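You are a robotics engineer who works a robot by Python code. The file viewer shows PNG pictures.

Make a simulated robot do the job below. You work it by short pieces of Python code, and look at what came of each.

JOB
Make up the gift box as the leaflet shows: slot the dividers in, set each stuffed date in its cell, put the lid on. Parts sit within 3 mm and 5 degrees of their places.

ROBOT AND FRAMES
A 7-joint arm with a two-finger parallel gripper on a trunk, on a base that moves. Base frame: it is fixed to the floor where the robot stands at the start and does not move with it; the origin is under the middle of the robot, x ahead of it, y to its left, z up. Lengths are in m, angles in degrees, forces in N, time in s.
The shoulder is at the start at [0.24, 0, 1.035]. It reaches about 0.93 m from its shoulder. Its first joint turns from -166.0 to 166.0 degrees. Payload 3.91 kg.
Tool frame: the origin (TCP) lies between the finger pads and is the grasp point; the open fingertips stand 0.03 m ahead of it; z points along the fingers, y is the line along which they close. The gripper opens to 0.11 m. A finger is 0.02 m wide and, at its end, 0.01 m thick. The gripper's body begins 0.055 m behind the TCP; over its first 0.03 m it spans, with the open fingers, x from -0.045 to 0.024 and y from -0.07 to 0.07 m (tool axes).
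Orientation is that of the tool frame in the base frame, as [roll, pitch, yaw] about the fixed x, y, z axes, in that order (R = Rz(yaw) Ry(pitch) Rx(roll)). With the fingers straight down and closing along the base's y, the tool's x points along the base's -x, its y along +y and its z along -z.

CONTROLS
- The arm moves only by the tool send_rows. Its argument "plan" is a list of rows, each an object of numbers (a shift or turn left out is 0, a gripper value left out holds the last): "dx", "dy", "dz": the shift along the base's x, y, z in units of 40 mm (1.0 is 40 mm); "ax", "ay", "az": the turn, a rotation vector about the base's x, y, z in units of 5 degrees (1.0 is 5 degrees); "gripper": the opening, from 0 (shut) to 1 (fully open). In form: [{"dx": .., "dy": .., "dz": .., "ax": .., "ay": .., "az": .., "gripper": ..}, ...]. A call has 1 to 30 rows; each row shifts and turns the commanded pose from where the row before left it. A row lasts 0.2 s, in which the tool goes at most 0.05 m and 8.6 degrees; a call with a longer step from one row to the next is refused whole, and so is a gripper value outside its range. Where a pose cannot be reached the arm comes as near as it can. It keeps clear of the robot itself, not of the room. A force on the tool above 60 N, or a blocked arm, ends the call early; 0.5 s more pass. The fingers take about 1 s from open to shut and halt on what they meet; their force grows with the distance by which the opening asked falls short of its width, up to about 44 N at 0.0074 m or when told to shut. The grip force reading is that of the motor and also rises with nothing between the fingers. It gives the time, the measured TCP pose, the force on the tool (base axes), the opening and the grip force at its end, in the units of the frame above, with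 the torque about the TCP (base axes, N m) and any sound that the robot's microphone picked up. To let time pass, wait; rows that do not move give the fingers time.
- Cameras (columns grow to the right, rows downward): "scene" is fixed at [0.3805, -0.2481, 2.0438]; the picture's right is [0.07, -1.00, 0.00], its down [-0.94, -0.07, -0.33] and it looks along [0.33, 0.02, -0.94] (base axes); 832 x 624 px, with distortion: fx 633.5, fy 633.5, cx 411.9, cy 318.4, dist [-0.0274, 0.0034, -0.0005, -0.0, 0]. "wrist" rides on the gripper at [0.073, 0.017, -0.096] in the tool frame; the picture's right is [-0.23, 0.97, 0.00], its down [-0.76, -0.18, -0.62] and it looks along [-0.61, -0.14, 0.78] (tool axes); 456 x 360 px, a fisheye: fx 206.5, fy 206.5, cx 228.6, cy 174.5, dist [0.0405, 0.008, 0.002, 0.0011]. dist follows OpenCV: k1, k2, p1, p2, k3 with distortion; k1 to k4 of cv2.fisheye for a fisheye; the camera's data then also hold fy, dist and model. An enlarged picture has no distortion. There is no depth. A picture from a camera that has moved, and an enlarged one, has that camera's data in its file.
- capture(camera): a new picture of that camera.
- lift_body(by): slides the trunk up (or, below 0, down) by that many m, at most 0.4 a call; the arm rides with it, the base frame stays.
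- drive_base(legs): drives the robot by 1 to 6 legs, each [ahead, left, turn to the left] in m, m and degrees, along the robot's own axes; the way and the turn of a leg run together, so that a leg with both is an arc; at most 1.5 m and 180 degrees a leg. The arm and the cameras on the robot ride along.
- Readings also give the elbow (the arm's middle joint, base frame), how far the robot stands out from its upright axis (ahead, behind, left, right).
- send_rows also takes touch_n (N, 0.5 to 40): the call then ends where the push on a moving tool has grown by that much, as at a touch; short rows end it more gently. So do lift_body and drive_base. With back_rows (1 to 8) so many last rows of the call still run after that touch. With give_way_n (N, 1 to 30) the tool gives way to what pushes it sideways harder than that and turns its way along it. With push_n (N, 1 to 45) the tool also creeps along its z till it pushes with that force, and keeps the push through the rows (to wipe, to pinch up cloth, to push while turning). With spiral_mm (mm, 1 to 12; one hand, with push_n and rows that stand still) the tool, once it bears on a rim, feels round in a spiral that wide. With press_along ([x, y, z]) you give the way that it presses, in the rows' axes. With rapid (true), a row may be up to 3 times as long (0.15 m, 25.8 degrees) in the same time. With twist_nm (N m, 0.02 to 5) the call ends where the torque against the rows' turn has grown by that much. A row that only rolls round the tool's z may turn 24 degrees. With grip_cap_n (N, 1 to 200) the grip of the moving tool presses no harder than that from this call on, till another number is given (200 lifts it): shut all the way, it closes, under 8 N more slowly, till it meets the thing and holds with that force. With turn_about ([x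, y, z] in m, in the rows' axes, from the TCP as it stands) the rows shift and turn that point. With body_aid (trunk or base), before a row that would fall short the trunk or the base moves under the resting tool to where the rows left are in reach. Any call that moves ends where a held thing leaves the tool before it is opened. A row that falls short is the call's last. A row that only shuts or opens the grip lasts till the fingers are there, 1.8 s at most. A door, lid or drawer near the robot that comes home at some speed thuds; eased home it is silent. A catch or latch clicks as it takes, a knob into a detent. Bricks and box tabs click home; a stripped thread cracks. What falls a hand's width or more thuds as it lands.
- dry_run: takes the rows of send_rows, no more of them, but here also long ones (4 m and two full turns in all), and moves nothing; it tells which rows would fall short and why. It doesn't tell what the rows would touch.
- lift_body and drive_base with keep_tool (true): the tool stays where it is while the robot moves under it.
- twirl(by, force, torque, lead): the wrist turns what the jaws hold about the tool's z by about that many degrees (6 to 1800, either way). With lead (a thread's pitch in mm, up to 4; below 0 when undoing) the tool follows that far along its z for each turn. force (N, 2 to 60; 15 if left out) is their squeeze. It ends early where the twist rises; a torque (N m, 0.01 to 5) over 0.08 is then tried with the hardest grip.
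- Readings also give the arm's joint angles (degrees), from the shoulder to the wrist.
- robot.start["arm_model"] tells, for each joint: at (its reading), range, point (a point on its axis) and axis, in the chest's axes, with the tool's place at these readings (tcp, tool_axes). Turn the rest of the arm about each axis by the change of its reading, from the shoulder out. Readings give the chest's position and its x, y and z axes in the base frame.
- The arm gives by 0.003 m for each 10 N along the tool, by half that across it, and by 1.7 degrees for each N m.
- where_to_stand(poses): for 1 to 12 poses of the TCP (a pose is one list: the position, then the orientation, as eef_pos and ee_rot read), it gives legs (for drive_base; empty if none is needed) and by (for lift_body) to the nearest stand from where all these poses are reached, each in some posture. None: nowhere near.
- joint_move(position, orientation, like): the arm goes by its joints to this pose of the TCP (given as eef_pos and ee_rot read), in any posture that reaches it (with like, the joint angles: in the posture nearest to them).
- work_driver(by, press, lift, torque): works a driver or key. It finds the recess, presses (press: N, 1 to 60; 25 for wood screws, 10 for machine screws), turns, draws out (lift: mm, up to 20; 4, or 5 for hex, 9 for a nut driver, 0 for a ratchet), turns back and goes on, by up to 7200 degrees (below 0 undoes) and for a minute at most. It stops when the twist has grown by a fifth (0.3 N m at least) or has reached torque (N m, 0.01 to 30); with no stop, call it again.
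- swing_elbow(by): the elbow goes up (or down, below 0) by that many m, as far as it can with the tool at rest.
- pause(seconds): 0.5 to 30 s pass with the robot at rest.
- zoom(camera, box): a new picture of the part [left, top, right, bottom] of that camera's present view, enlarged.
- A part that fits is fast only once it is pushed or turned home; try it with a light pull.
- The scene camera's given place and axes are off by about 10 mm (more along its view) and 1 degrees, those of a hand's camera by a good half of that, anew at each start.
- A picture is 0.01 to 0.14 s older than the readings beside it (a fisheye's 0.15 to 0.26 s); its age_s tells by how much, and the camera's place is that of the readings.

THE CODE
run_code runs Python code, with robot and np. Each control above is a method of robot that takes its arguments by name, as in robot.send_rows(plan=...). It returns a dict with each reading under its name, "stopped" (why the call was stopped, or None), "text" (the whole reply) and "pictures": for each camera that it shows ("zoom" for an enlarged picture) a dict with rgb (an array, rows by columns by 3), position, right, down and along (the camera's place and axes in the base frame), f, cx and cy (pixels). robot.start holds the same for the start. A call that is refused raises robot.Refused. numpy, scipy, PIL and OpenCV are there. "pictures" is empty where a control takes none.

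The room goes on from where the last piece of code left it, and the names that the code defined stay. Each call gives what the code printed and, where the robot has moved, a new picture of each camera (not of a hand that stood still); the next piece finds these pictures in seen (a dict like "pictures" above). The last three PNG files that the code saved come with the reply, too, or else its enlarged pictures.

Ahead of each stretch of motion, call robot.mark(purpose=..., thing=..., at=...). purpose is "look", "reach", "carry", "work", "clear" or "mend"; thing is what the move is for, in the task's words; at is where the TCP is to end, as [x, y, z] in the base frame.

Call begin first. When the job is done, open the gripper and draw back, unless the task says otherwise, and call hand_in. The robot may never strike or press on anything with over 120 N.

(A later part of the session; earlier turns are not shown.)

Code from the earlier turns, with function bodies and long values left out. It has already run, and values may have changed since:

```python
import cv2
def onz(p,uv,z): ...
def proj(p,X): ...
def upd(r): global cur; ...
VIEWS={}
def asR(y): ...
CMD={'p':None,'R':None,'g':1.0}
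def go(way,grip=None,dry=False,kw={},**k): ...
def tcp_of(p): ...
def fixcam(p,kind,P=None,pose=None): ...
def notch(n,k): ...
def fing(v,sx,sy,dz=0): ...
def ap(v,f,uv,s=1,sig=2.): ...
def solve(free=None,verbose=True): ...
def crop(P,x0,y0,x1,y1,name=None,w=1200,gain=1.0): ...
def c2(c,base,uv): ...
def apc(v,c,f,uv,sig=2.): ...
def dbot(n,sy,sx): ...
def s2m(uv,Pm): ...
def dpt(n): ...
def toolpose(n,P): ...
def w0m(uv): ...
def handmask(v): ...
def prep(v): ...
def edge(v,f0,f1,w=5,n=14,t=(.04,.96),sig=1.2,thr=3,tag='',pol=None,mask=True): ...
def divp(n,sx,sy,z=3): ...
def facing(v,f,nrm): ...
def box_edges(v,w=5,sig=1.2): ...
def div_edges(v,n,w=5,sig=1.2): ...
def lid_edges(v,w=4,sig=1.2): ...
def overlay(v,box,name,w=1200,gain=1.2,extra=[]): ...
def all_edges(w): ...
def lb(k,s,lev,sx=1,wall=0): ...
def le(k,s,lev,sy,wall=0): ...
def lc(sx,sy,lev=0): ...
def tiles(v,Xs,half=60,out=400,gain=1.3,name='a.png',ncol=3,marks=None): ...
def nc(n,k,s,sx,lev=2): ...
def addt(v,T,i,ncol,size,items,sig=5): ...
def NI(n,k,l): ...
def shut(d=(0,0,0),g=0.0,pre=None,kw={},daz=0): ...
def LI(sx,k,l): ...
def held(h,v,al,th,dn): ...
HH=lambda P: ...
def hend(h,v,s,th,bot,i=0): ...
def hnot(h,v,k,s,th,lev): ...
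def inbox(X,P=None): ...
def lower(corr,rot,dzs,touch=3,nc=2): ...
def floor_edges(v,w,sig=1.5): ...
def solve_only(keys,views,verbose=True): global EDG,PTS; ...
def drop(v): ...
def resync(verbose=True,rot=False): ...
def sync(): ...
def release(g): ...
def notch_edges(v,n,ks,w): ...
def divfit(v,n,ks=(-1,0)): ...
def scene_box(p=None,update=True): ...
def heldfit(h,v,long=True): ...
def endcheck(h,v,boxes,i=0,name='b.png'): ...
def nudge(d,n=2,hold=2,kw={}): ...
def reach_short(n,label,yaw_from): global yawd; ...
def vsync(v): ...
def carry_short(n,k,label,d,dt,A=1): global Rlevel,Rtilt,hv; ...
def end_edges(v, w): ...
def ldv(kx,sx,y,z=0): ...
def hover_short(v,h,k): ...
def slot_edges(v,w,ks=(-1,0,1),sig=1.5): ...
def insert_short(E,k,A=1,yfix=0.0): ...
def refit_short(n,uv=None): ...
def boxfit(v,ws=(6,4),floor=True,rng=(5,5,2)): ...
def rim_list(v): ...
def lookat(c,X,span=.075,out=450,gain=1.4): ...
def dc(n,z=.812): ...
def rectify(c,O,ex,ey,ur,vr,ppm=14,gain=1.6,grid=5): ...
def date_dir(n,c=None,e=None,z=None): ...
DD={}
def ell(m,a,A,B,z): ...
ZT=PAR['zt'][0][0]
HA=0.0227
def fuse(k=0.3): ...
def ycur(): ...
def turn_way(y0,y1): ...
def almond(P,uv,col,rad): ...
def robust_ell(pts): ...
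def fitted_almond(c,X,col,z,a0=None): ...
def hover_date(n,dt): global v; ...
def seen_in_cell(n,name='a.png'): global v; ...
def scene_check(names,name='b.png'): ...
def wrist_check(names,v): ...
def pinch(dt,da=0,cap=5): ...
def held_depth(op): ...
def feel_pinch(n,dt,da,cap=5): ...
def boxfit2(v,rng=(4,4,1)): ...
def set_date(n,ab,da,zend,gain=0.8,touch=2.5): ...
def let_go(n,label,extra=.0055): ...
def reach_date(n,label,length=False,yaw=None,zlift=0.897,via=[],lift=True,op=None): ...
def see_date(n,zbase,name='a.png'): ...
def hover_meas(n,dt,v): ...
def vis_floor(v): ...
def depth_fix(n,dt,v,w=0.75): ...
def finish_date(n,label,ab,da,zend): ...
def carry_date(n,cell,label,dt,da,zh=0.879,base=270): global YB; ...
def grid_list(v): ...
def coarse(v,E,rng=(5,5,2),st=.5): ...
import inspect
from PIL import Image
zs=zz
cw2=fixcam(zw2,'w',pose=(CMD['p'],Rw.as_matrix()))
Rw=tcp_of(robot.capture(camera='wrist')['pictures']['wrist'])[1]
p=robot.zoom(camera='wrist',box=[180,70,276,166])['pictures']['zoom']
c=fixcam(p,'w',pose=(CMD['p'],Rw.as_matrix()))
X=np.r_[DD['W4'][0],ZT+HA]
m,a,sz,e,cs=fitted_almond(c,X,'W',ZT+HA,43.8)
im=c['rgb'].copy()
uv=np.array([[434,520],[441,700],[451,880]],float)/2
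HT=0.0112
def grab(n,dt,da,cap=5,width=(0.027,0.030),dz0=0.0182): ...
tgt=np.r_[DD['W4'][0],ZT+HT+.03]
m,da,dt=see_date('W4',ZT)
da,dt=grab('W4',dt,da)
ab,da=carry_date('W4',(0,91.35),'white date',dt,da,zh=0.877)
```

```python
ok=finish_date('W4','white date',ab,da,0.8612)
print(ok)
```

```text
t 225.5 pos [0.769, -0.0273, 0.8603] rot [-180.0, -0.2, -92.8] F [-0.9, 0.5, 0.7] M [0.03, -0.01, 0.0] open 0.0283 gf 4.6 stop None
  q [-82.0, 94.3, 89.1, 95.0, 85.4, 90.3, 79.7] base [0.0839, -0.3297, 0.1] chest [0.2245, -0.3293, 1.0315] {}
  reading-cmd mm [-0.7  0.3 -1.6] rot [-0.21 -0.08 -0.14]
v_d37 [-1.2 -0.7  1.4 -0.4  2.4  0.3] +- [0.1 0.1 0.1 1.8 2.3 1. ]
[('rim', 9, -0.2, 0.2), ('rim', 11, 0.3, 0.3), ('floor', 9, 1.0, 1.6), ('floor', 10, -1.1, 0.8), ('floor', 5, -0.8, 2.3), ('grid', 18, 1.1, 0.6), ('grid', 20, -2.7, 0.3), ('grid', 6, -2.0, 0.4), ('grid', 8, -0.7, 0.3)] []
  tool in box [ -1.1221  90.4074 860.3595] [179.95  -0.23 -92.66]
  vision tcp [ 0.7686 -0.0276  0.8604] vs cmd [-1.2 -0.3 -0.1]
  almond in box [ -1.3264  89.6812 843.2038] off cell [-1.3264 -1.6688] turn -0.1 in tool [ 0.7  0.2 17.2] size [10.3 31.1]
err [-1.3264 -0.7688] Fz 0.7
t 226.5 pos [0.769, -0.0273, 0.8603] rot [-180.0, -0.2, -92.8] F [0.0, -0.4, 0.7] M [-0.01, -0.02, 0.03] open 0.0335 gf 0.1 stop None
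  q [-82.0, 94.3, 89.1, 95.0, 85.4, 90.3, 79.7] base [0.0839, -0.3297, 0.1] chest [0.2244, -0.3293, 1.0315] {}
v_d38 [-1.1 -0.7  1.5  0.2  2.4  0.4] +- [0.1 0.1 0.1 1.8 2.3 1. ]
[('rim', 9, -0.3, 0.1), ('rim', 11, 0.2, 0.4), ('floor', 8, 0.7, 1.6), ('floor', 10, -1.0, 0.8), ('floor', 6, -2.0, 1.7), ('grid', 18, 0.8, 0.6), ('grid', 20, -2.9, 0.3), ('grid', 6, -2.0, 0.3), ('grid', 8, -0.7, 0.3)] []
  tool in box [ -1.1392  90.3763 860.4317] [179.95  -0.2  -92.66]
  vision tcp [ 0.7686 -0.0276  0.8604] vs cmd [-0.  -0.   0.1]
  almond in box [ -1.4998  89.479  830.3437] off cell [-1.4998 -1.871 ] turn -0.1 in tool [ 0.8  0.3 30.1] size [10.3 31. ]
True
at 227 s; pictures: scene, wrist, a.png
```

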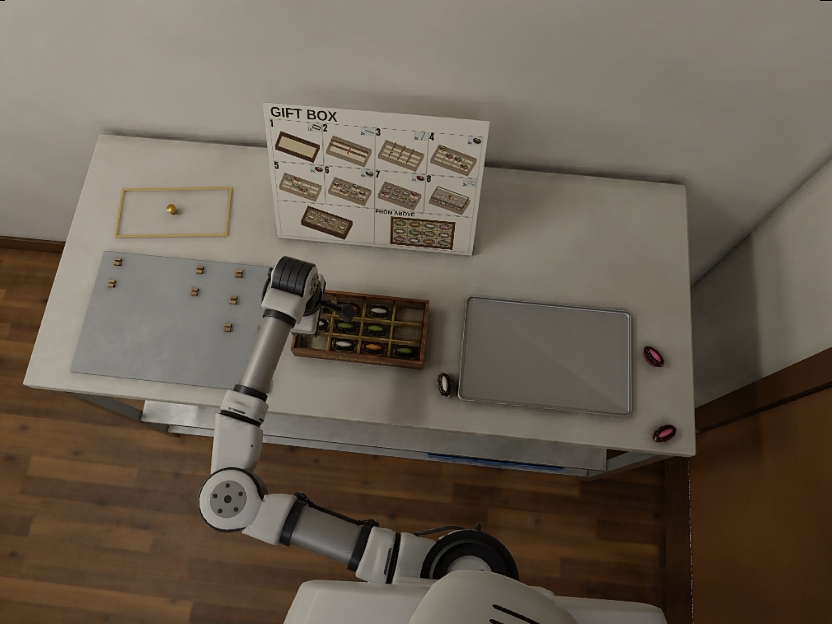

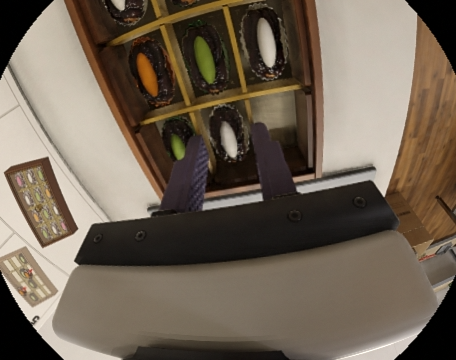

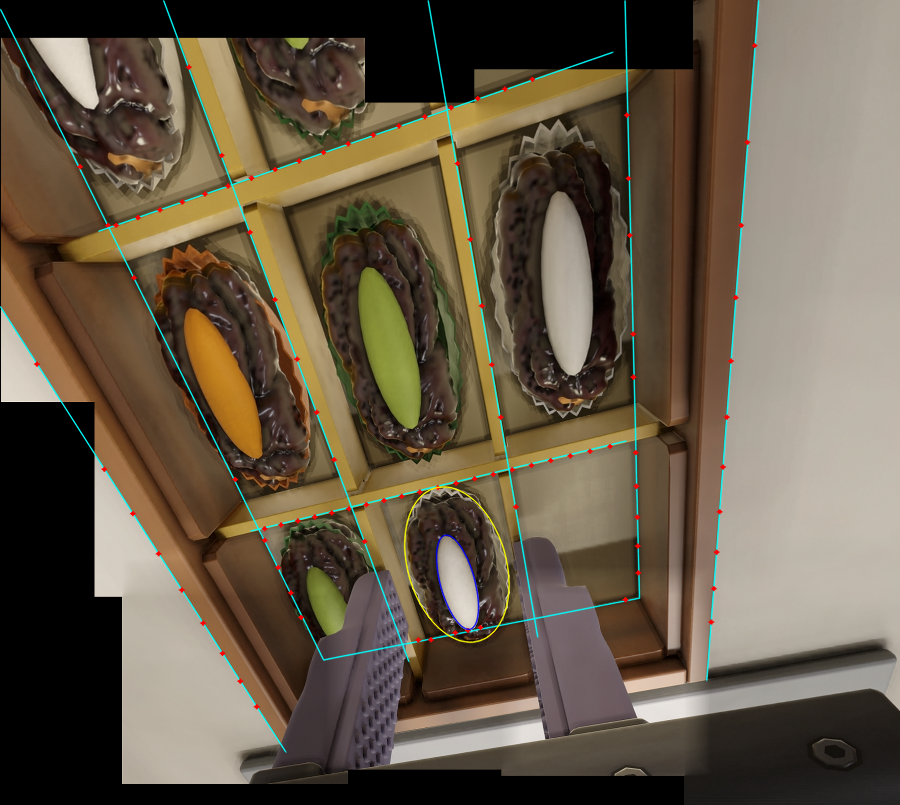

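```python
DD['W3']=(np.array([0.6622,-0.2912]),11.0);HT=0.0122
m,da,dt=reach_date('W3','white date',op=0.338)
HT=0.0116
print(m,da,dt)
```

```text
t 230.0 pos [0.6604, -0.2912, 0.8416] rot [-179.9, -0.1, -168.9] F [0.3, -0.7, 0.5] M [-0.02, 0.03, -0.03] open 0.0377 gf 0.2 stop None
  q [-74.2, 92.2, 88.0, 135.4, 87.0, 89.8, 107.6] base [0.0839, -0.3298, 0.1] chest [0.2243, -0.3294, 1.0313] {}
  err mm [-1.8  0.   0.5] deg [-0.12  0.08  0.1 ]
  reading-cmd mm [-1.  -0.4  0.6] rot [-0.07  0.01  0.14]
  almond [ 0.6632 -0.2916] in tool mm [-1.4 -0.4 19.7] turn -0.4 size [10.3 31. ]
[ 0.6632 -0.2916] -0.3879869318247984 [-0.0014 -0.0004  0.0197]
at 230 s; pictures: scene, wrist, a.png
```

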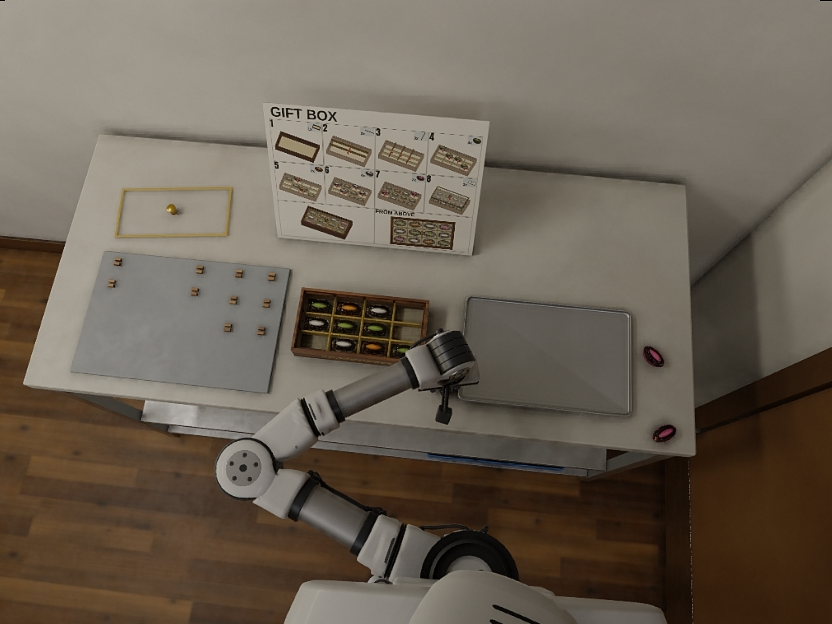

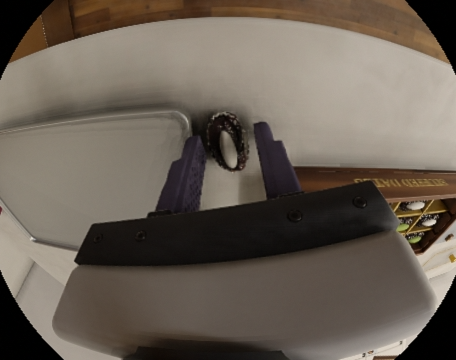

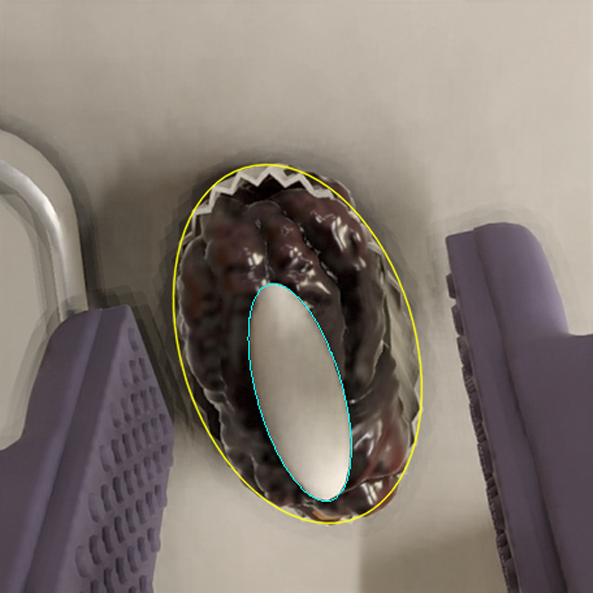

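```python
dt=dt.copy();dt[0]=-0.0016
da,dt=grab('W3',dt,da,dz0=0.0179)
ab,da=carry_date('W3',(0,-91.35),'white date',dt,da,zh=0.877)
print(ab,da)
```

```text
t 232.3 pos [0.6625, -0.2918, 0.8418] rot [-179.7, 0.0, -169.4] F [-0.6, 1.2, 5.5] M [-0.09, 0.03, 0.0] open 0.0285 gf 5.2 stop None
  q [-74.0, 92.1, 88.1, 135.0, 87.1, 89.7, 108.4] base [0.0839, -0.3297, 0.1] chest [0.2242, -0.3293, 1.0313] {}
  reading-cmd mm [-0.3  0.   1.8] rot [-0.12 -0.05 -0.25]
  almond [ 0.6618 -0.2915] in tool mm [ 1.6  0.3 18.8] turn 0.1 size [10.2 30.8]
t 235.8 pos [0.763, -0.2091, 0.8764] rot [-179.8, 0.1, -92.8] F [-0.3, 0.5, 0.5] M [0.0, 0.01, 0.02] open 0.0285 gf 5.6 stop None
  q [-72.5, 99.2, 88.5, 113.1, 81.1, 87.7, 52.2] base [0.0839, -0.3297, 0.1] chest [0.2245, -0.3294, 1.0313] {}
  reading-cmd mm [ 0.3 -0.3 -0.8] rot [-0.01 -0.12 -0.26]
v_d39 [-0.1 -0.6  1.7 -4.3  1.  -0.5] +- [0.2 0.2 0.1 2.4 2.7 1.6]
[('rim', 6, -0.3, 0.3), ('rim', 7, 0.1, 0.5), ('rim', 21, 0.7, 0.5), ('floor', 4, 0.9, 0.2), ('floor', 8, -0.1, 1.9), ('floor', 4, -3.9, 1.7), ('grid', 4, -1.3, 0.7)] []
  tool in box [  0.1401 -91.4996 877.6747] [-179.92   -0.25  -92.84]
  vision tcp [ 0.762  -0.2094  0.8777] vs cmd [-0.4 -0.6  1. ]
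  almond in box [ -0.1819 -93.0643 858.8556] off cell [-0.1819 -1.7143] turn -0.1 in tool [ 1.5  0.3 18.8] size [10.2 30.7]
[ -0.1819 -93.0643 858.8556] -0.05111815882008841
at 236 s; pictures: scene, wrist, a.png
```

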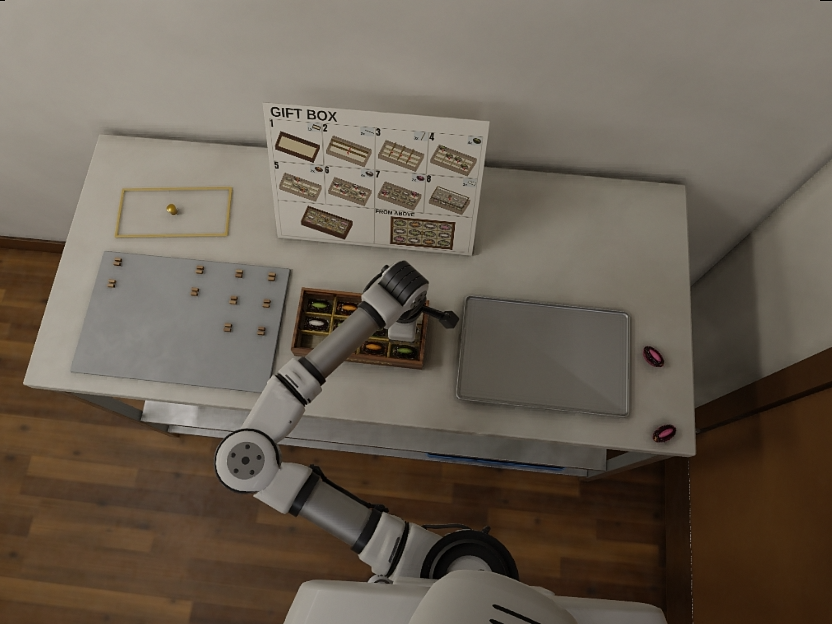

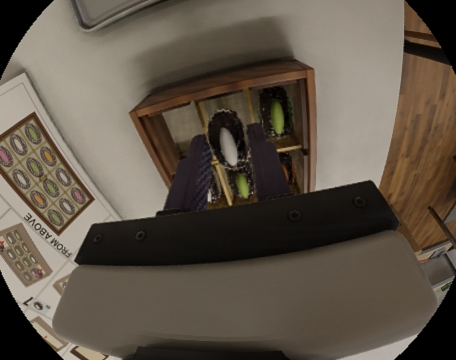

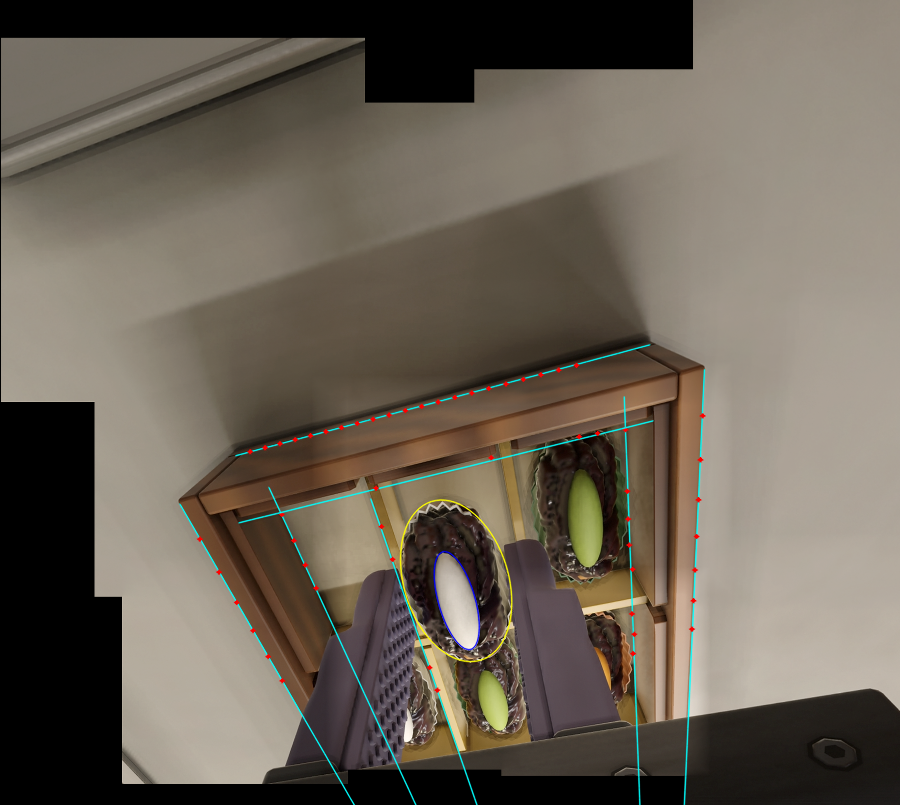

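```python
v=[k for k in sorted(VIEWS) if k.startswith('v_d')] if 'VIEWS' in globals() else None
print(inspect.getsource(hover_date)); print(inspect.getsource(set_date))
dt=depth_fix('W3',dt,'v_d39');ab,da=hover_meas('W3',dt,'v_d39');print(dt)
```

```text
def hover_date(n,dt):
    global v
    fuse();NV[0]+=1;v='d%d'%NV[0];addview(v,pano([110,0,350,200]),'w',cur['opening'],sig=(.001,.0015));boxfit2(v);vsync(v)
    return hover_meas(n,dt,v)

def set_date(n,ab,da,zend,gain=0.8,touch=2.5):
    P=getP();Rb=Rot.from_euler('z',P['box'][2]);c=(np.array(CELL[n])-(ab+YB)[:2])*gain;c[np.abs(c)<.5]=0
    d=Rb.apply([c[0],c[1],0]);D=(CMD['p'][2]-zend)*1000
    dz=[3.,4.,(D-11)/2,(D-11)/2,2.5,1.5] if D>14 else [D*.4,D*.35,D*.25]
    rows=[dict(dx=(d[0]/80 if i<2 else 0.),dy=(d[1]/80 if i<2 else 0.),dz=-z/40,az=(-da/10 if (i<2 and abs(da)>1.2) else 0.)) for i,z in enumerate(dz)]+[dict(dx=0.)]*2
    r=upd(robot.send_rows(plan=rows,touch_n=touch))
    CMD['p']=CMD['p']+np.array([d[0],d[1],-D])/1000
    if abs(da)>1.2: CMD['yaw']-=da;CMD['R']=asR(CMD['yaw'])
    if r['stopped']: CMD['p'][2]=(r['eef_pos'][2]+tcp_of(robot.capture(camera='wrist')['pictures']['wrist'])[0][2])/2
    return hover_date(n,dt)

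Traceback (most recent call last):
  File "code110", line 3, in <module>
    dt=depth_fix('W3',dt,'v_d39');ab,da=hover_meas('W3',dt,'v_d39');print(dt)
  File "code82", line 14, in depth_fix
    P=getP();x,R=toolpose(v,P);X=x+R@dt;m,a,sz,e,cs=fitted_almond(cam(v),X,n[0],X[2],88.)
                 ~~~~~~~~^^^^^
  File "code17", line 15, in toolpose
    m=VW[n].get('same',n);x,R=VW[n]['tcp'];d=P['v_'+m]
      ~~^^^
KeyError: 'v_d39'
at 236 s; pictures: none, as the robot has not moved
```

```python
v='d39'
dt=depth_fix('W3',dt,v,w=0.5);ab,da=hover_meas('W3',dt,v);print(dt)
ok=finish_date('W3','white date',ab,da,0.8612);print(ok)
```

```text
almond in box [ -0.0921 -92.7305 858.2676] off cell [-0.0921 -1.3805] turn -0.1 in tool [ 1.1  0.3 19.4] size [10.3 30.9]
[0.0016 0.0003 0.0194]
t 237.6 pos [0.7616, -0.2073, 0.8609] rot [-179.8, 0.1, -92.8] F [1.1, -0.5, -0.1] M [-0.02, -0.03, -0.02] open 0.0285 gf 5.4 stop None
  q [-72.5, 97.4, 89.6, 113.4, 83.2, 87.3, 52.1] base [0.0839, -0.3297, 0.1] chest [0.2245, -0.3293, 1.031] {}
  reading-cmd mm [-0.3  1.9 -0.4] rot [ 0.03 -0.18 -0.19]
v_d40 [ 0.  -0.6  0.2 -4.9  2.3 -5.8] +- [0.2 0.1 0.1 2.3 2.7 1.6]
[('rim', 6, -0.5, 0.2), ('rim', 6, -0.2, 1.3), ('rim', 19, 1.2, 1.9), ('floor', 4, 1.0, 0.1), ('floor', 8, -0.4, 1.8), ('floor', 8, -3.9, 1.4), ('grid', 7, 2.1, 0.9)] []
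  tool in box [ -0.0726 -90.4343 860.8019] [-179.94   -0.25  -93.07]
  vision tcp [ 0.7619 -0.2083  0.8608] vs cmd [-0.   0.2 -0.2]
  almond in box [ -0.3186 -91.6531 841.3948] off cell [-0.3186 -0.3031] turn -0.3 in tool [ 1.1  0.3 19.4] size [10.3 30.8]
err [-0.3186  0.5969] Fz -0.1
t 238.8 pos [0.7616, -0.2073, 0.8609] rot [-179.8, 0.1, -92.8] F [-0.1, -0.2, 0.0] M [-0.01, 0.04, 0.04] open 0.0345 gf 0.0 stop None
  q [-72.5, 97.4, 89.6, 113.4, 83.2, 87.3, 52.1] base [0.0839, -0.3297, 0.1] chest [0.2244, -0.3293, 1.031] {}
v_d41 [-0.1 -0.9  0.2 -4.1  1.7 -3.2] +- [0.2 0.1 0.1 2.3 2.7 1.6]
[('rim', 5, -0.6, 0.0), ('rim', 6, -0.2, 0.8), ('rim', 20, 1.3, 0.8), ('floor', 4, 0.9, 0.1), ('floor', 6, 0.4, 2.0), ('floor', 8, -3.3, 1.3), ('grid', 7, 3.5, 0.2)] []
  tool in box [ -0.194  -90.6707 860.756 ] [-179.91   -0.2   -92.92]
  vision tcp [ 0.7617 -0.2085  0.8608] vs cmd [-0.1 -0.2 -0. ]
  almond in box [ -0.463  -91.72   830.3437] off cell [-0.463 -0.37 ] turn -0.1 in tool [ 0.9  0.3 30.4] size [10.2 30.9]
True
at 239 s; pictures: scene, wrist, a.png
```

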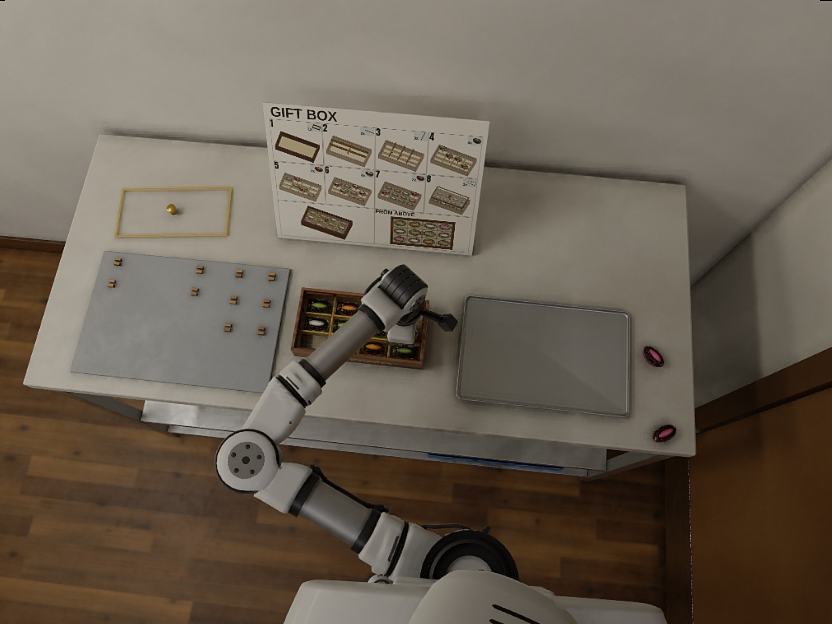

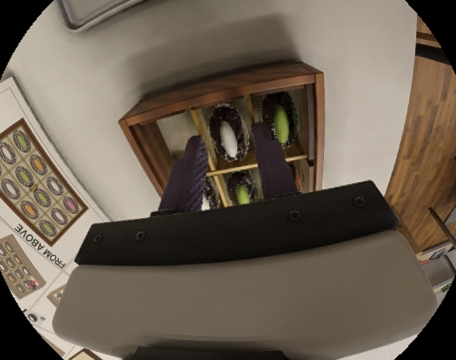

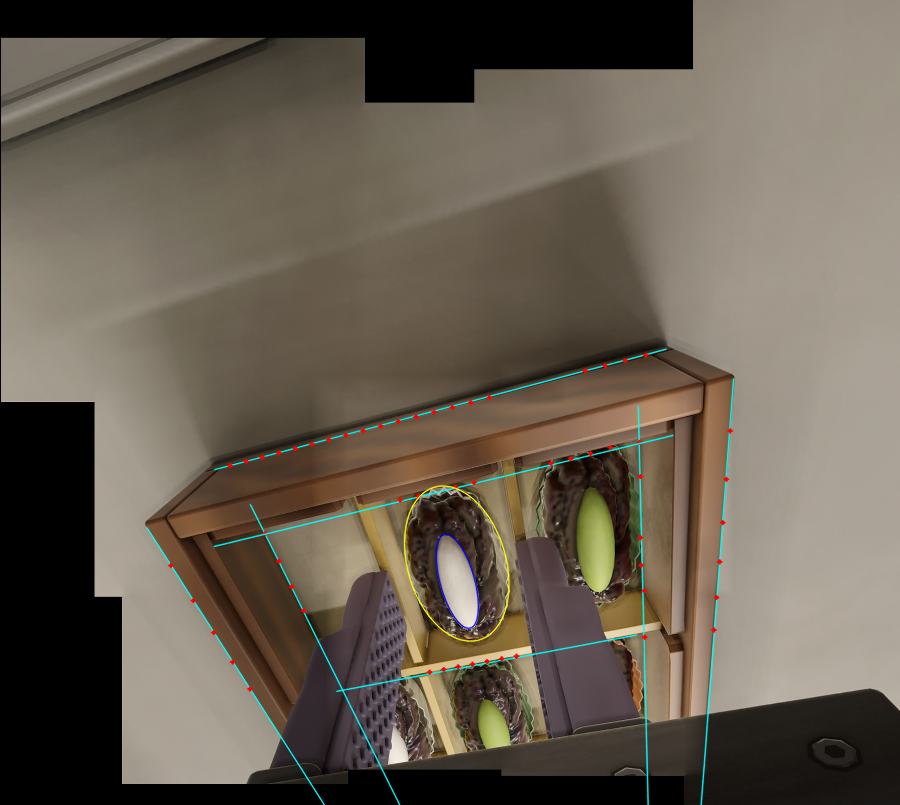

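```python
print(DD['P1'],DD['P2'],CMD['yaw']);HT=0.0116
S=fixcam(seen['scene'],'s');print(onz(S,np.array([[692,500],[692,600]],float),0.0),onz(S,np.array([[631,330],[628,400]],float),ZT+.011))
m,da,dt=reach_date('P1','pink date')
print(m,da,dt)
```

```text
(array([ 0.7474, -0.709 ]), np.float64(221.3514866251711)) (array([ 0.5938, -0.7214]), np.float64(119.83746304211951)) 267.4511013106008
[[ 0.5296 -1.1068  0.    ]
 [ 0.2393 -1.0881  0.    ]] [[ 0.8015 -0.6667  0.8099]
 [ 0.6558 -0.6548  0.8099]]
t 243.5 pos [0.7477, -0.7092, 0.8392] rot [179.9, -0.1, 41.2] F [0.1, -0.1, -0.5] M [0.01, -0.03, 0.02] open 0.0386 gf 0.1 stop None
  q [-0.4, 104.4, 103.6, 87.7, 74.9, 77.4, -125.1] base [0.0839, -0.3297, 0.1] chest [0.225, -0.3303, 1.0325] {}
  err mm [ 0.3 -0.2 -1.3] deg [-0.01 -0.14 -0.15]
  reading-cmd mm [ 0.3 -0.5 -0.6] rot [-0.01 -0.11 -0.12]
  almond [ 0.749  -0.7069] in tool mm [ 2.6 -0.8 18.4] turn 0.6 size [10.4 31.2]
[ 0.749  -0.7069] 0.594586534854372 [ 0.0026 -0.0008  0.0184]
at 244 s; pictures: scene, wrist, a.png
```

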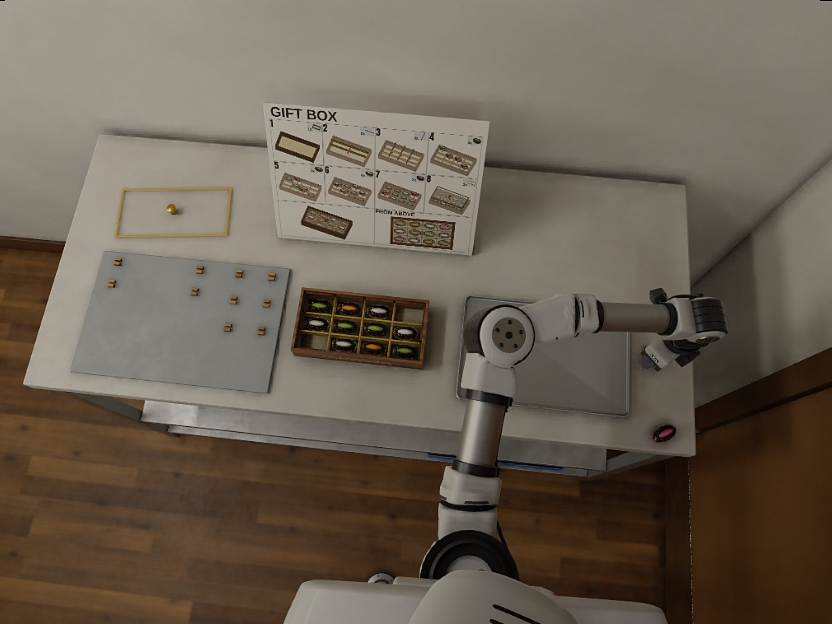

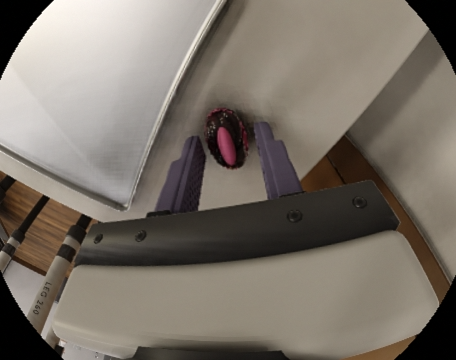

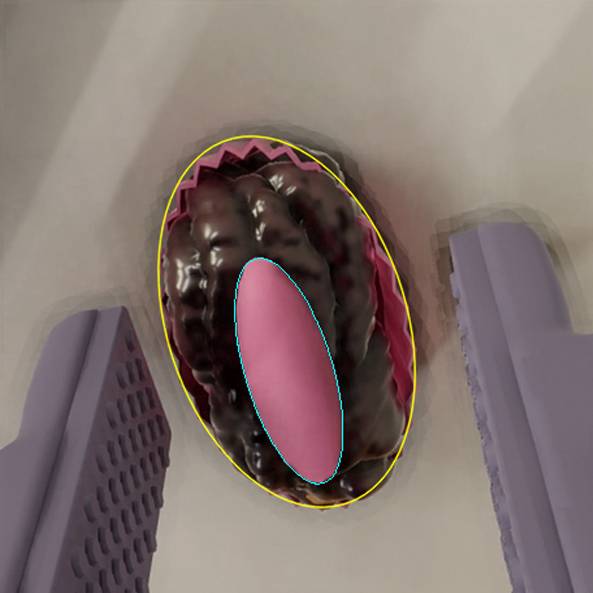

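```python
dt=dt*[0.7,1,1]
da,dt=grab('P1',dt,da)
ab,da=carry_date('P1',(39,-91.35),'pink date',dt,da,zh=0.883)
print(ab,da)
```

```text
t 247.0 pos [0.7483, -0.7064, 0.8407] rot [179.8, -0.1, 41.2] F [-0.9, -0.6, -0.1] M [-0.01, -0.03, -0.04] open 0.0281 gf 5.2 stop None
  q [-0.9, 104.5, 103.5, 88.1, 74.9, 77.3, -125.1] base [0.0839, -0.3297, 0.1] chest [0.2249, -0.3302, 1.0325] {}
  reading-cmd mm [0.4 0.7 0. ] rot [-0.09 -0.28 -0.09]
  almond [ 0.7488 -0.7074] in tool mm [ 0.1  0.3 18. ] turn 0.7 size [10.4 31.4]
t 251.9 pos [0.802, -0.2121, 0.8838] rot [-179.9, -0.1, -93.2] F [0.3, -0.6, -0.2] M [-0.03, 0.02, -0.03] open 0.0281 gf 5.8 stop None
  q [-66.8, 96.7, 86.5, 104.9, 82.6, 91.5, 54.8] base [0.0839, -0.3297, 0.1] chest [0.2251, -0.3291, 1.0298] {}
  reading-cmd mm [0.8 0.1 1. ] rot [-0.14 -0.03 -0.04]
v_d42 [ 0.  -1.3  0.4 -1.6  2.3 -6.7] +- [0.3 0.2 0.3 2.3 2.7 1.8]
[('rim', 8, 0.2, 1.2), ('rim', 16, 0.6, 1.6), ('floor', 6, -0.4, 1.1), ('floor', 9, 0.1, 1.6), ('floor', 8, -2.5, 1.8), ('grid', 8, -0.7, 1.6), ('grid', 4, -0.7, 2.5)] []
  tool in box [ 39.9868 -92.7797 884.4991] [179.91  -0.24 -93.57]
  vision tcp [ 0.8018 -0.2124  0.8845] vs cmd [ 0.3 -0.7  1.1]
  almond in box [ 39.6146 -92.9049 866.4751] off cell [ 0.6146 -1.5549] turn -0.6 in tool [ 0.1  0.3 18. ] size [10.4 31.1]
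[ 39.6146 -92.9049 866.4751] -0.5607947657183274
at 252 s; pictures: scene, wrist, a.png
```

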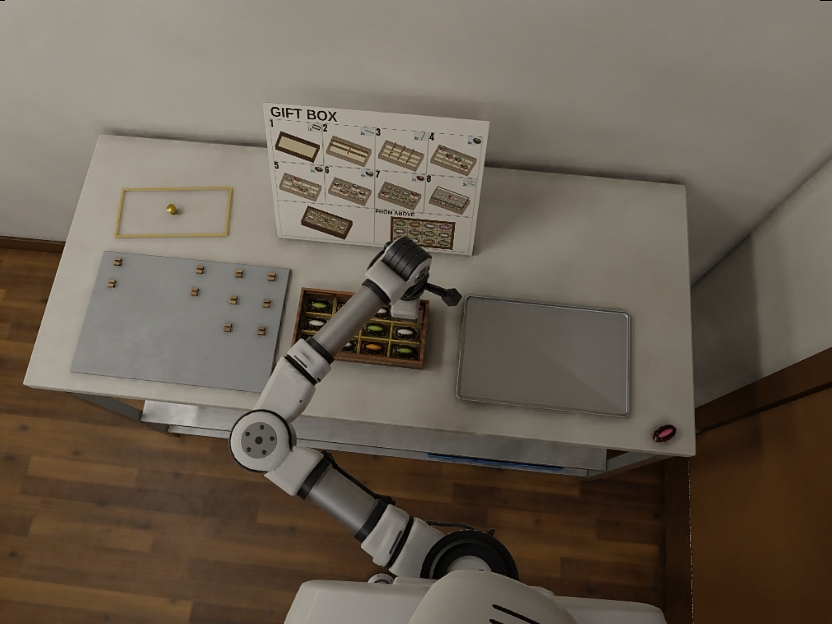

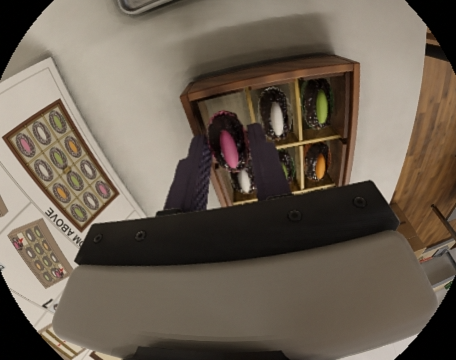

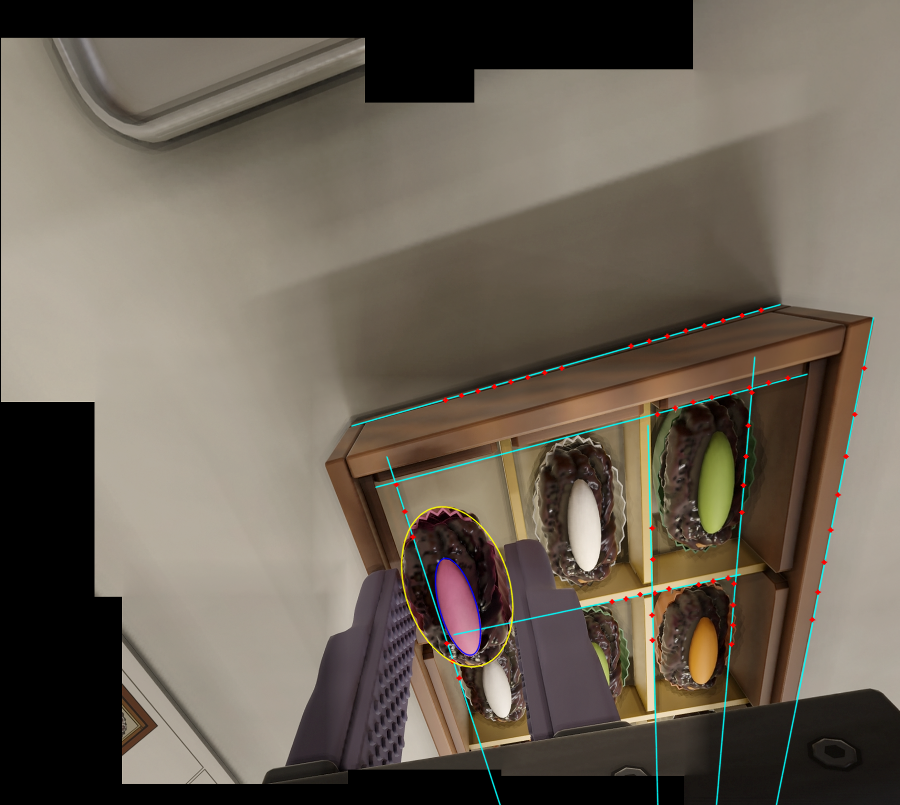

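```python
ok=finish_date('P1','pink date',ab,da,0.8765);print(ok)
```

```text
t 253.1 pos [0.8011, -0.2102, 0.8751] rot [-179.9, -0.1, -93.2] F [-0.1, 0.0, -0.7] M [-0.04, 0.01, -0.03] open 0.0281 gf 5.5 stop None
  q [-67.0, 96.1, 87.3, 105.3, 83.4, 90.9, 54.6] base [0.0839, -0.3297, 0.1] chest [0.2252, -0.3292, 1.0298] {}
  reading-cmd mm [-1.4  1.2 -2. ] rot [-0.17 -0.04  0.07]
v_d43 [ 1.6 -0.8  2.6 -3.6  2.2  0.9] +- [0.2 0.2 0.3 2.3 2.6 1.6]
[('rim', 7, 0.0, 0.4), ('rim', 24, 0.8, 0.1), ('floor', 3, -0.3, 1.1), ('floor', 7, -0.1, 1.7), ('floor', 9, -2.9, 2.5), ('grid', 7, 1.0, 0.5), ('grid', 6, -0.3, 1.7)] []
  tool in box [ 39.4632 -92.2499 876.3622] [179.94  -0.38 -93.03]
  vision tcp [ 0.8013 -0.2118  0.8764] vs cmd [ 0.1 -0.5  0.8]
  almond in box [ 39.1105 -92.3648 858.3385] off cell [ 0.1105 -1.0148] turn 0.0 in tool [-0.   0.3 18. ] size [10.3 31.1]
err [ 0.1105 -0.1148] Fz -0.7
t 254.1 pos [0.8016, -0.2102, 0.8752] rot [-179.9, -0.1, -93.2] F [0.1, 0.2, -0.3] M [0.02, -0.01, 0.02] open 0.0333 gf 0.0 stop None
  q [-66.9, 96.1, 87.3, 105.2, 83.4, 90.9, 54.7] base [0.0839, -0.3297, 0.1] chest [0.2251, -0.3291, 1.0298] {}
v_d44 [ 1.5 -1.2  2.  -3.5  1.3  1.1] +- [0.2 0.2 0.2 2.2 2.6 1.6]
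[('rim', 7, 0.1, 0.3), ('rim', 24, 0.9, 0.2), ('floor', 6, -1.7, 2.1), ('floor', 6, 0.6, 2.0), ('floor', 10, -2.5, 2.6), ('grid', 12, 2.2, 0.5), ('grid', 6, -1.2, 1.7)] []
  tool in box [ 39.7888 -92.6597 875.9364] [179.99  -0.38 -93.02]
  vision tcp [ 0.8016 -0.2122  0.8759] vs cmd [ 0.3 -0.4 -0.4]
  almond in box [ 40.6192 -92.4866 830.3437] off cell [ 1.6192 -1.1366] turn -0.7 in tool [-0.5 -0.8 45.6] size [10.4 30.8]
True
at 254 s; pictures: scene, wrist, a.png
```

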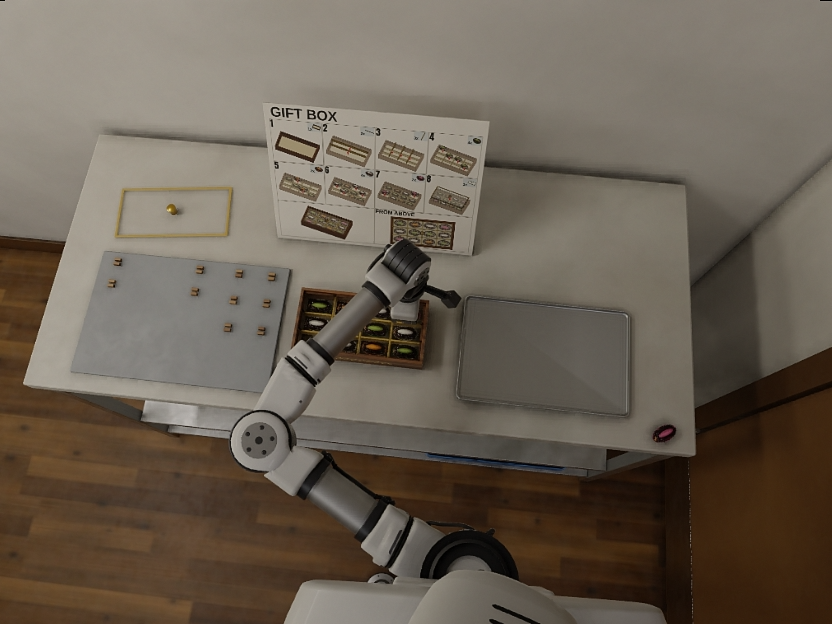

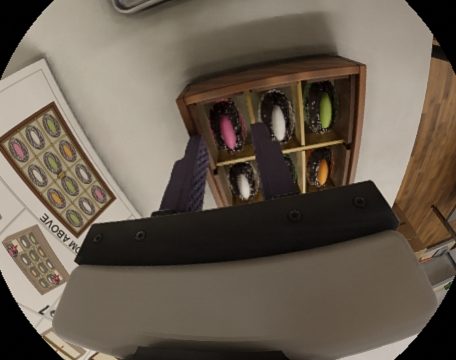

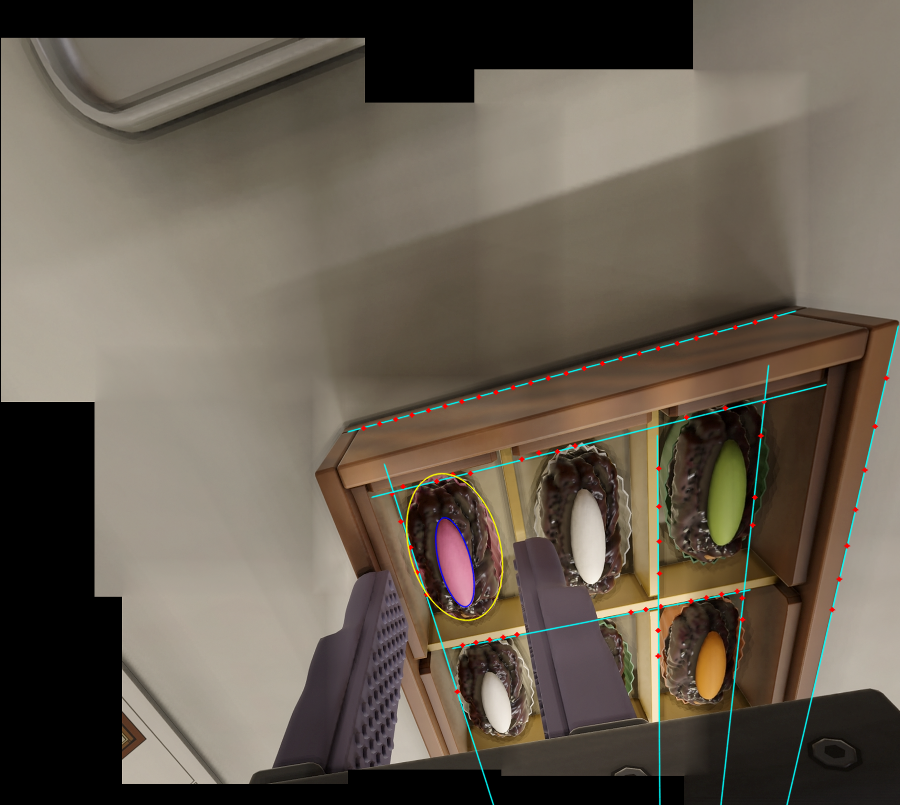

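```python
m,da,dt=reach_date('P2','pink date')
print(m,da,dt)
b,offs=scene_check(['G1','G2','G3','G4','O1','O2','W1','W2','W3','W4','P1'])
print(b,offs)
```

```text
t 258.0 pos [0.5934, -0.7212, 0.8372] rot [180.0, 0.0, -60.2] F [0.3, -0.2, -0.9] M [0.02, 0.0, 0.02] open 0.0383 gf 0.1 stop None
  q [1.5, 102.0, 96.7, 109.2, 80.8, 79.9, -48.8] base [0.0839, -0.3297, 0.1] chest [0.225, -0.3293, 1.0314] {}
  err mm [-0.4  0.2 -3.3] deg [-0.    0.   -0.04]
  reading-cmd mm [ 0.3  0.2 -1.9] rot [-0.02 -0.1  -0.22]
  almond [ 0.5962 -0.7218] in tool mm [ 1.5 -1.6 17.4] turn 0.2 size [10.5 31.5]
[ 0.5962 -0.7218] 0.1954622773673691 [ 0.0015 -0.0016  0.0174]
box [ 766.3 -118.5  -44.1] moved [ 0.5 -0.6 -0.9]
  G1 off cell [-1.8 -0.5] turn 0.2 size [10.9 31.2]
  G2 off cell [0.9 1.3] turn -0.0 size [10.8 31.3]
  G3 off cell [-0.2  1.3] turn -0.1 size [10.8 31.3]
  G4 off cell [-0.6 -2.1] turn 0.1 size [10.6 31.2]
  O1 off cell [-0.7 -1. ] turn -1.0 size [10.9 31.4]
  O2 off cell [ 0.5 -0.1] turn -0.3 size [10.7 31.4]
  W1 off cell [ 0.  -0.8] turn -1.0 size [10.9 31.5]
  W2 off cell [ 0.3 -0.9] turn -0.5 size [10.8 31.4]
  W3 off cell [-0.5  1.8] turn 0.3 size [10.9 31.3]
  W4 off cell [-1.2 -0.6] turn -0.3 size [11.  31.4]
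  P1 off cell [1.2 0.6] turn 0.3 size [10.8 31.2]
[ 0.7658 -0.1179 -0.0432] {'G1': (array([-1.8314, -0.5238]), np.float64(0.17326377506850577)), 'G2': (array([0.8521, 1.324 ]), np.float64(-0.038549407479337106)), 'G3': (array([-0.2125,  1.3344]), np.float64(-0.10828211366333562)), 'G4': (array([-0.5805, -2.0538]), np.float64(0.14859695333501577)), 'O1': (array([-0.6782, -0.9577]), np.float64(-1.0351839545003827)), 'O2': (array([ 0.5388, -0.1369]), np.float64(-0.3259164997277537)), 'W1': (array([ 0.0025, -0.8458]), np.float64(-1.0188303823282183)), 'W2': (array([ 0.3106, -0.8973]), np.float64(-0.5089577318828447)), 'W3': (array([-0.4717,  1.7827]), np.float64(0.27570407755541737)), 'W4': (array([-1.208 , -0.6085]), np.float64(-0.25225345305048563)), 'P1': (array([1.1559, 0.5798]), np.float64(0.3399411608262426))}
at 258 s; pictures: scene, wrist, a.png, b.png
```

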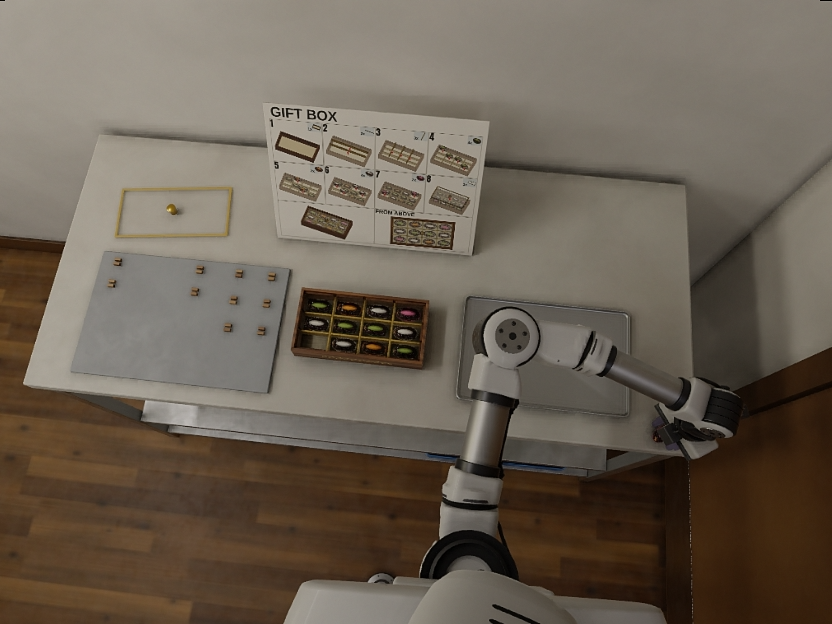

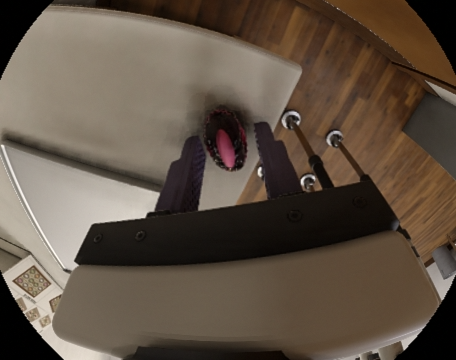

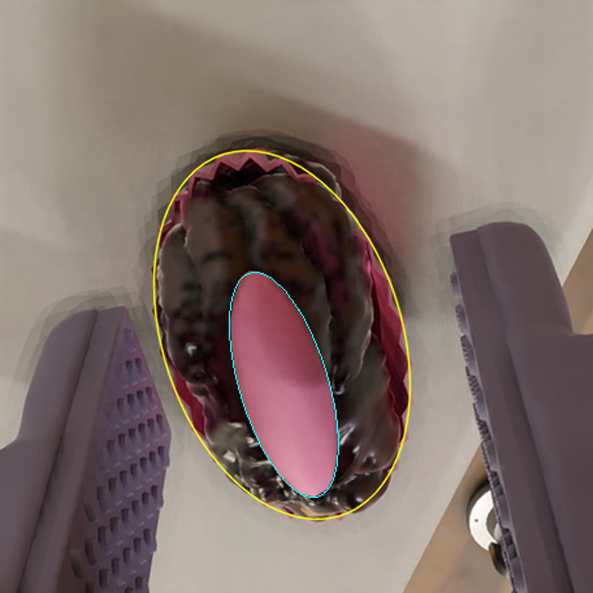

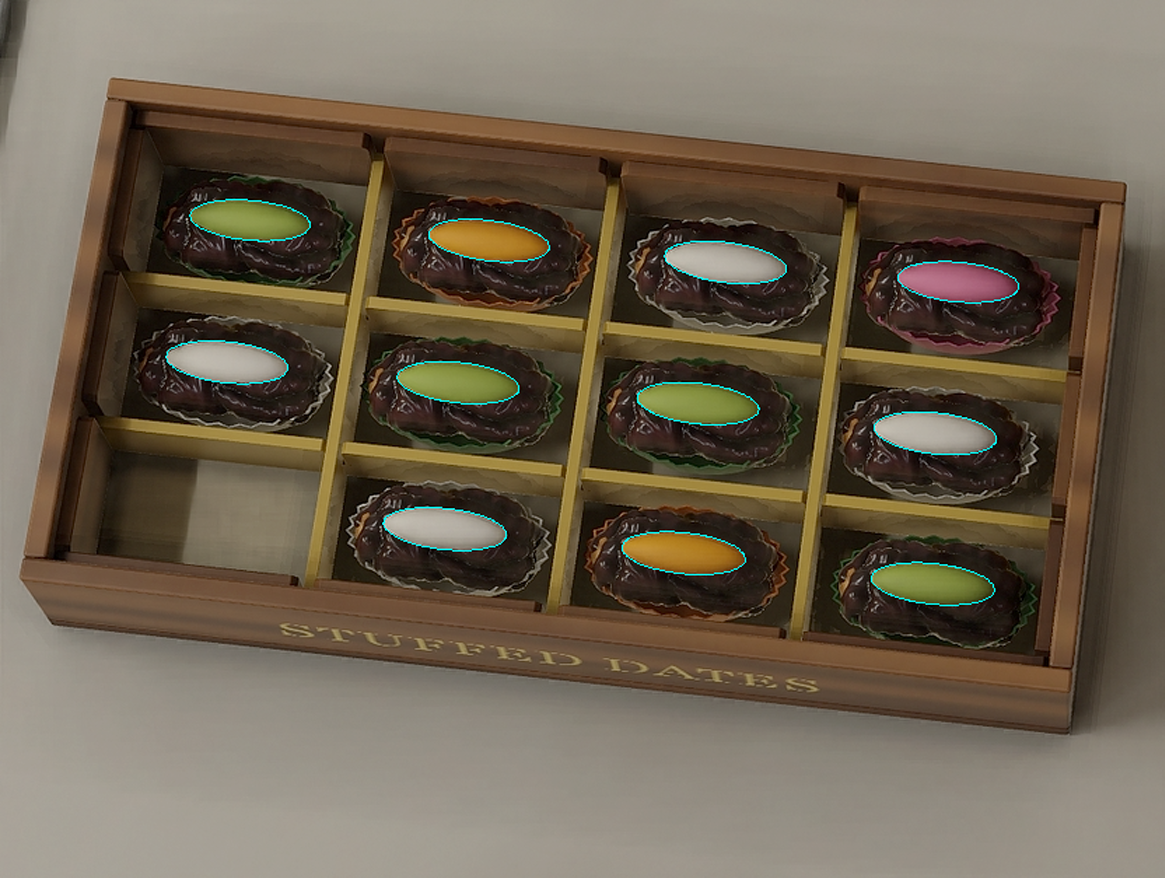

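```python
dt=dt*[0.9,0.8,1]
da,dt=grab('P2',dt,da)
ab,da=carry_date('P2',(-39,91.35),'pink date',dt,da,zh=0.883)
print(ab,da)
```

```text
t 261.3 pos [0.5951, -0.7187, 0.8379] rot [-179.9, 0.0, -60.4] F [0.1, 0.1, 0.1] M [0.0, 0.02, 0.01] open 0.0284 gf 5.7 stop None
  q [1.3, 102.0, 96.7, 109.3, 80.8, 79.9, -48.6] base [0.0839, -0.3297, 0.1] chest [0.2249, -0.3293, 1.0314] {}
  reading-cmd mm [-0.2  1.7 -1.2] rot [-0.05 -0.1  -0.13]
  almond [ 0.5958 -0.7216] in tool mm [ 1.6  0.1 17.1] turn 0.2 size [10.4 31.4]
t 266.2 pos [0.7299, -0.0234, 0.8837] rot [180.0, 0.1, -92.6] F [-0.6, -1.0, -0.7] M [0.0, 0.01, 0.01] open 0.0284 gf 5.4 stop None
  q [-87.6, 91.3, 82.9, 101.5, 87.5, 96.7, 78.5] base [0.0839, -0.3297, 0.1] chest [0.2242, -0.3288, 1.0315] {}
  reading-cmd mm [-0.9  0.1  0.6] rot [ 0.21 -0.    0.16]
v_d46 [-1.1  0.1 -0.1  0.  -2.9  2.3] +- [0.1 0.2 0.2 2.1 1.9 1.2]
[('rim', 4, -0.3, 0.0), ('rim', 8, 0.0, 0.7), ('rim', 10, 0.2, 1.1), ('floor', 8, 0.6, 1.3), ('floor', 4, -1.0, 2.3), ('grid', 20, 0.2, 0.8), ('grid', 20, -1.5, 0.6), ('grid', 9, -0.9, 0.1), ('grid', 12, -0.1, 0.7)] []
  tool in box [-40.6871  91.4435 883.402 ] [-179.84    0.22  -92.41]
  vision tcp [ 0.7291 -0.0248  0.8834] vs cmd [-1.4 -0.6  0.1]
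  almond in box [-40.7725  89.8935 866.2886] off cell [-1.7725 -1.4565] turn 0.3 in tool [ 1.6  0.1 17.1] size [10.3 31.4]
[-40.7725  89.8935 866.2886] 0.26854891465670505
at 266 s; pictures: scene, wrist, a.png
```

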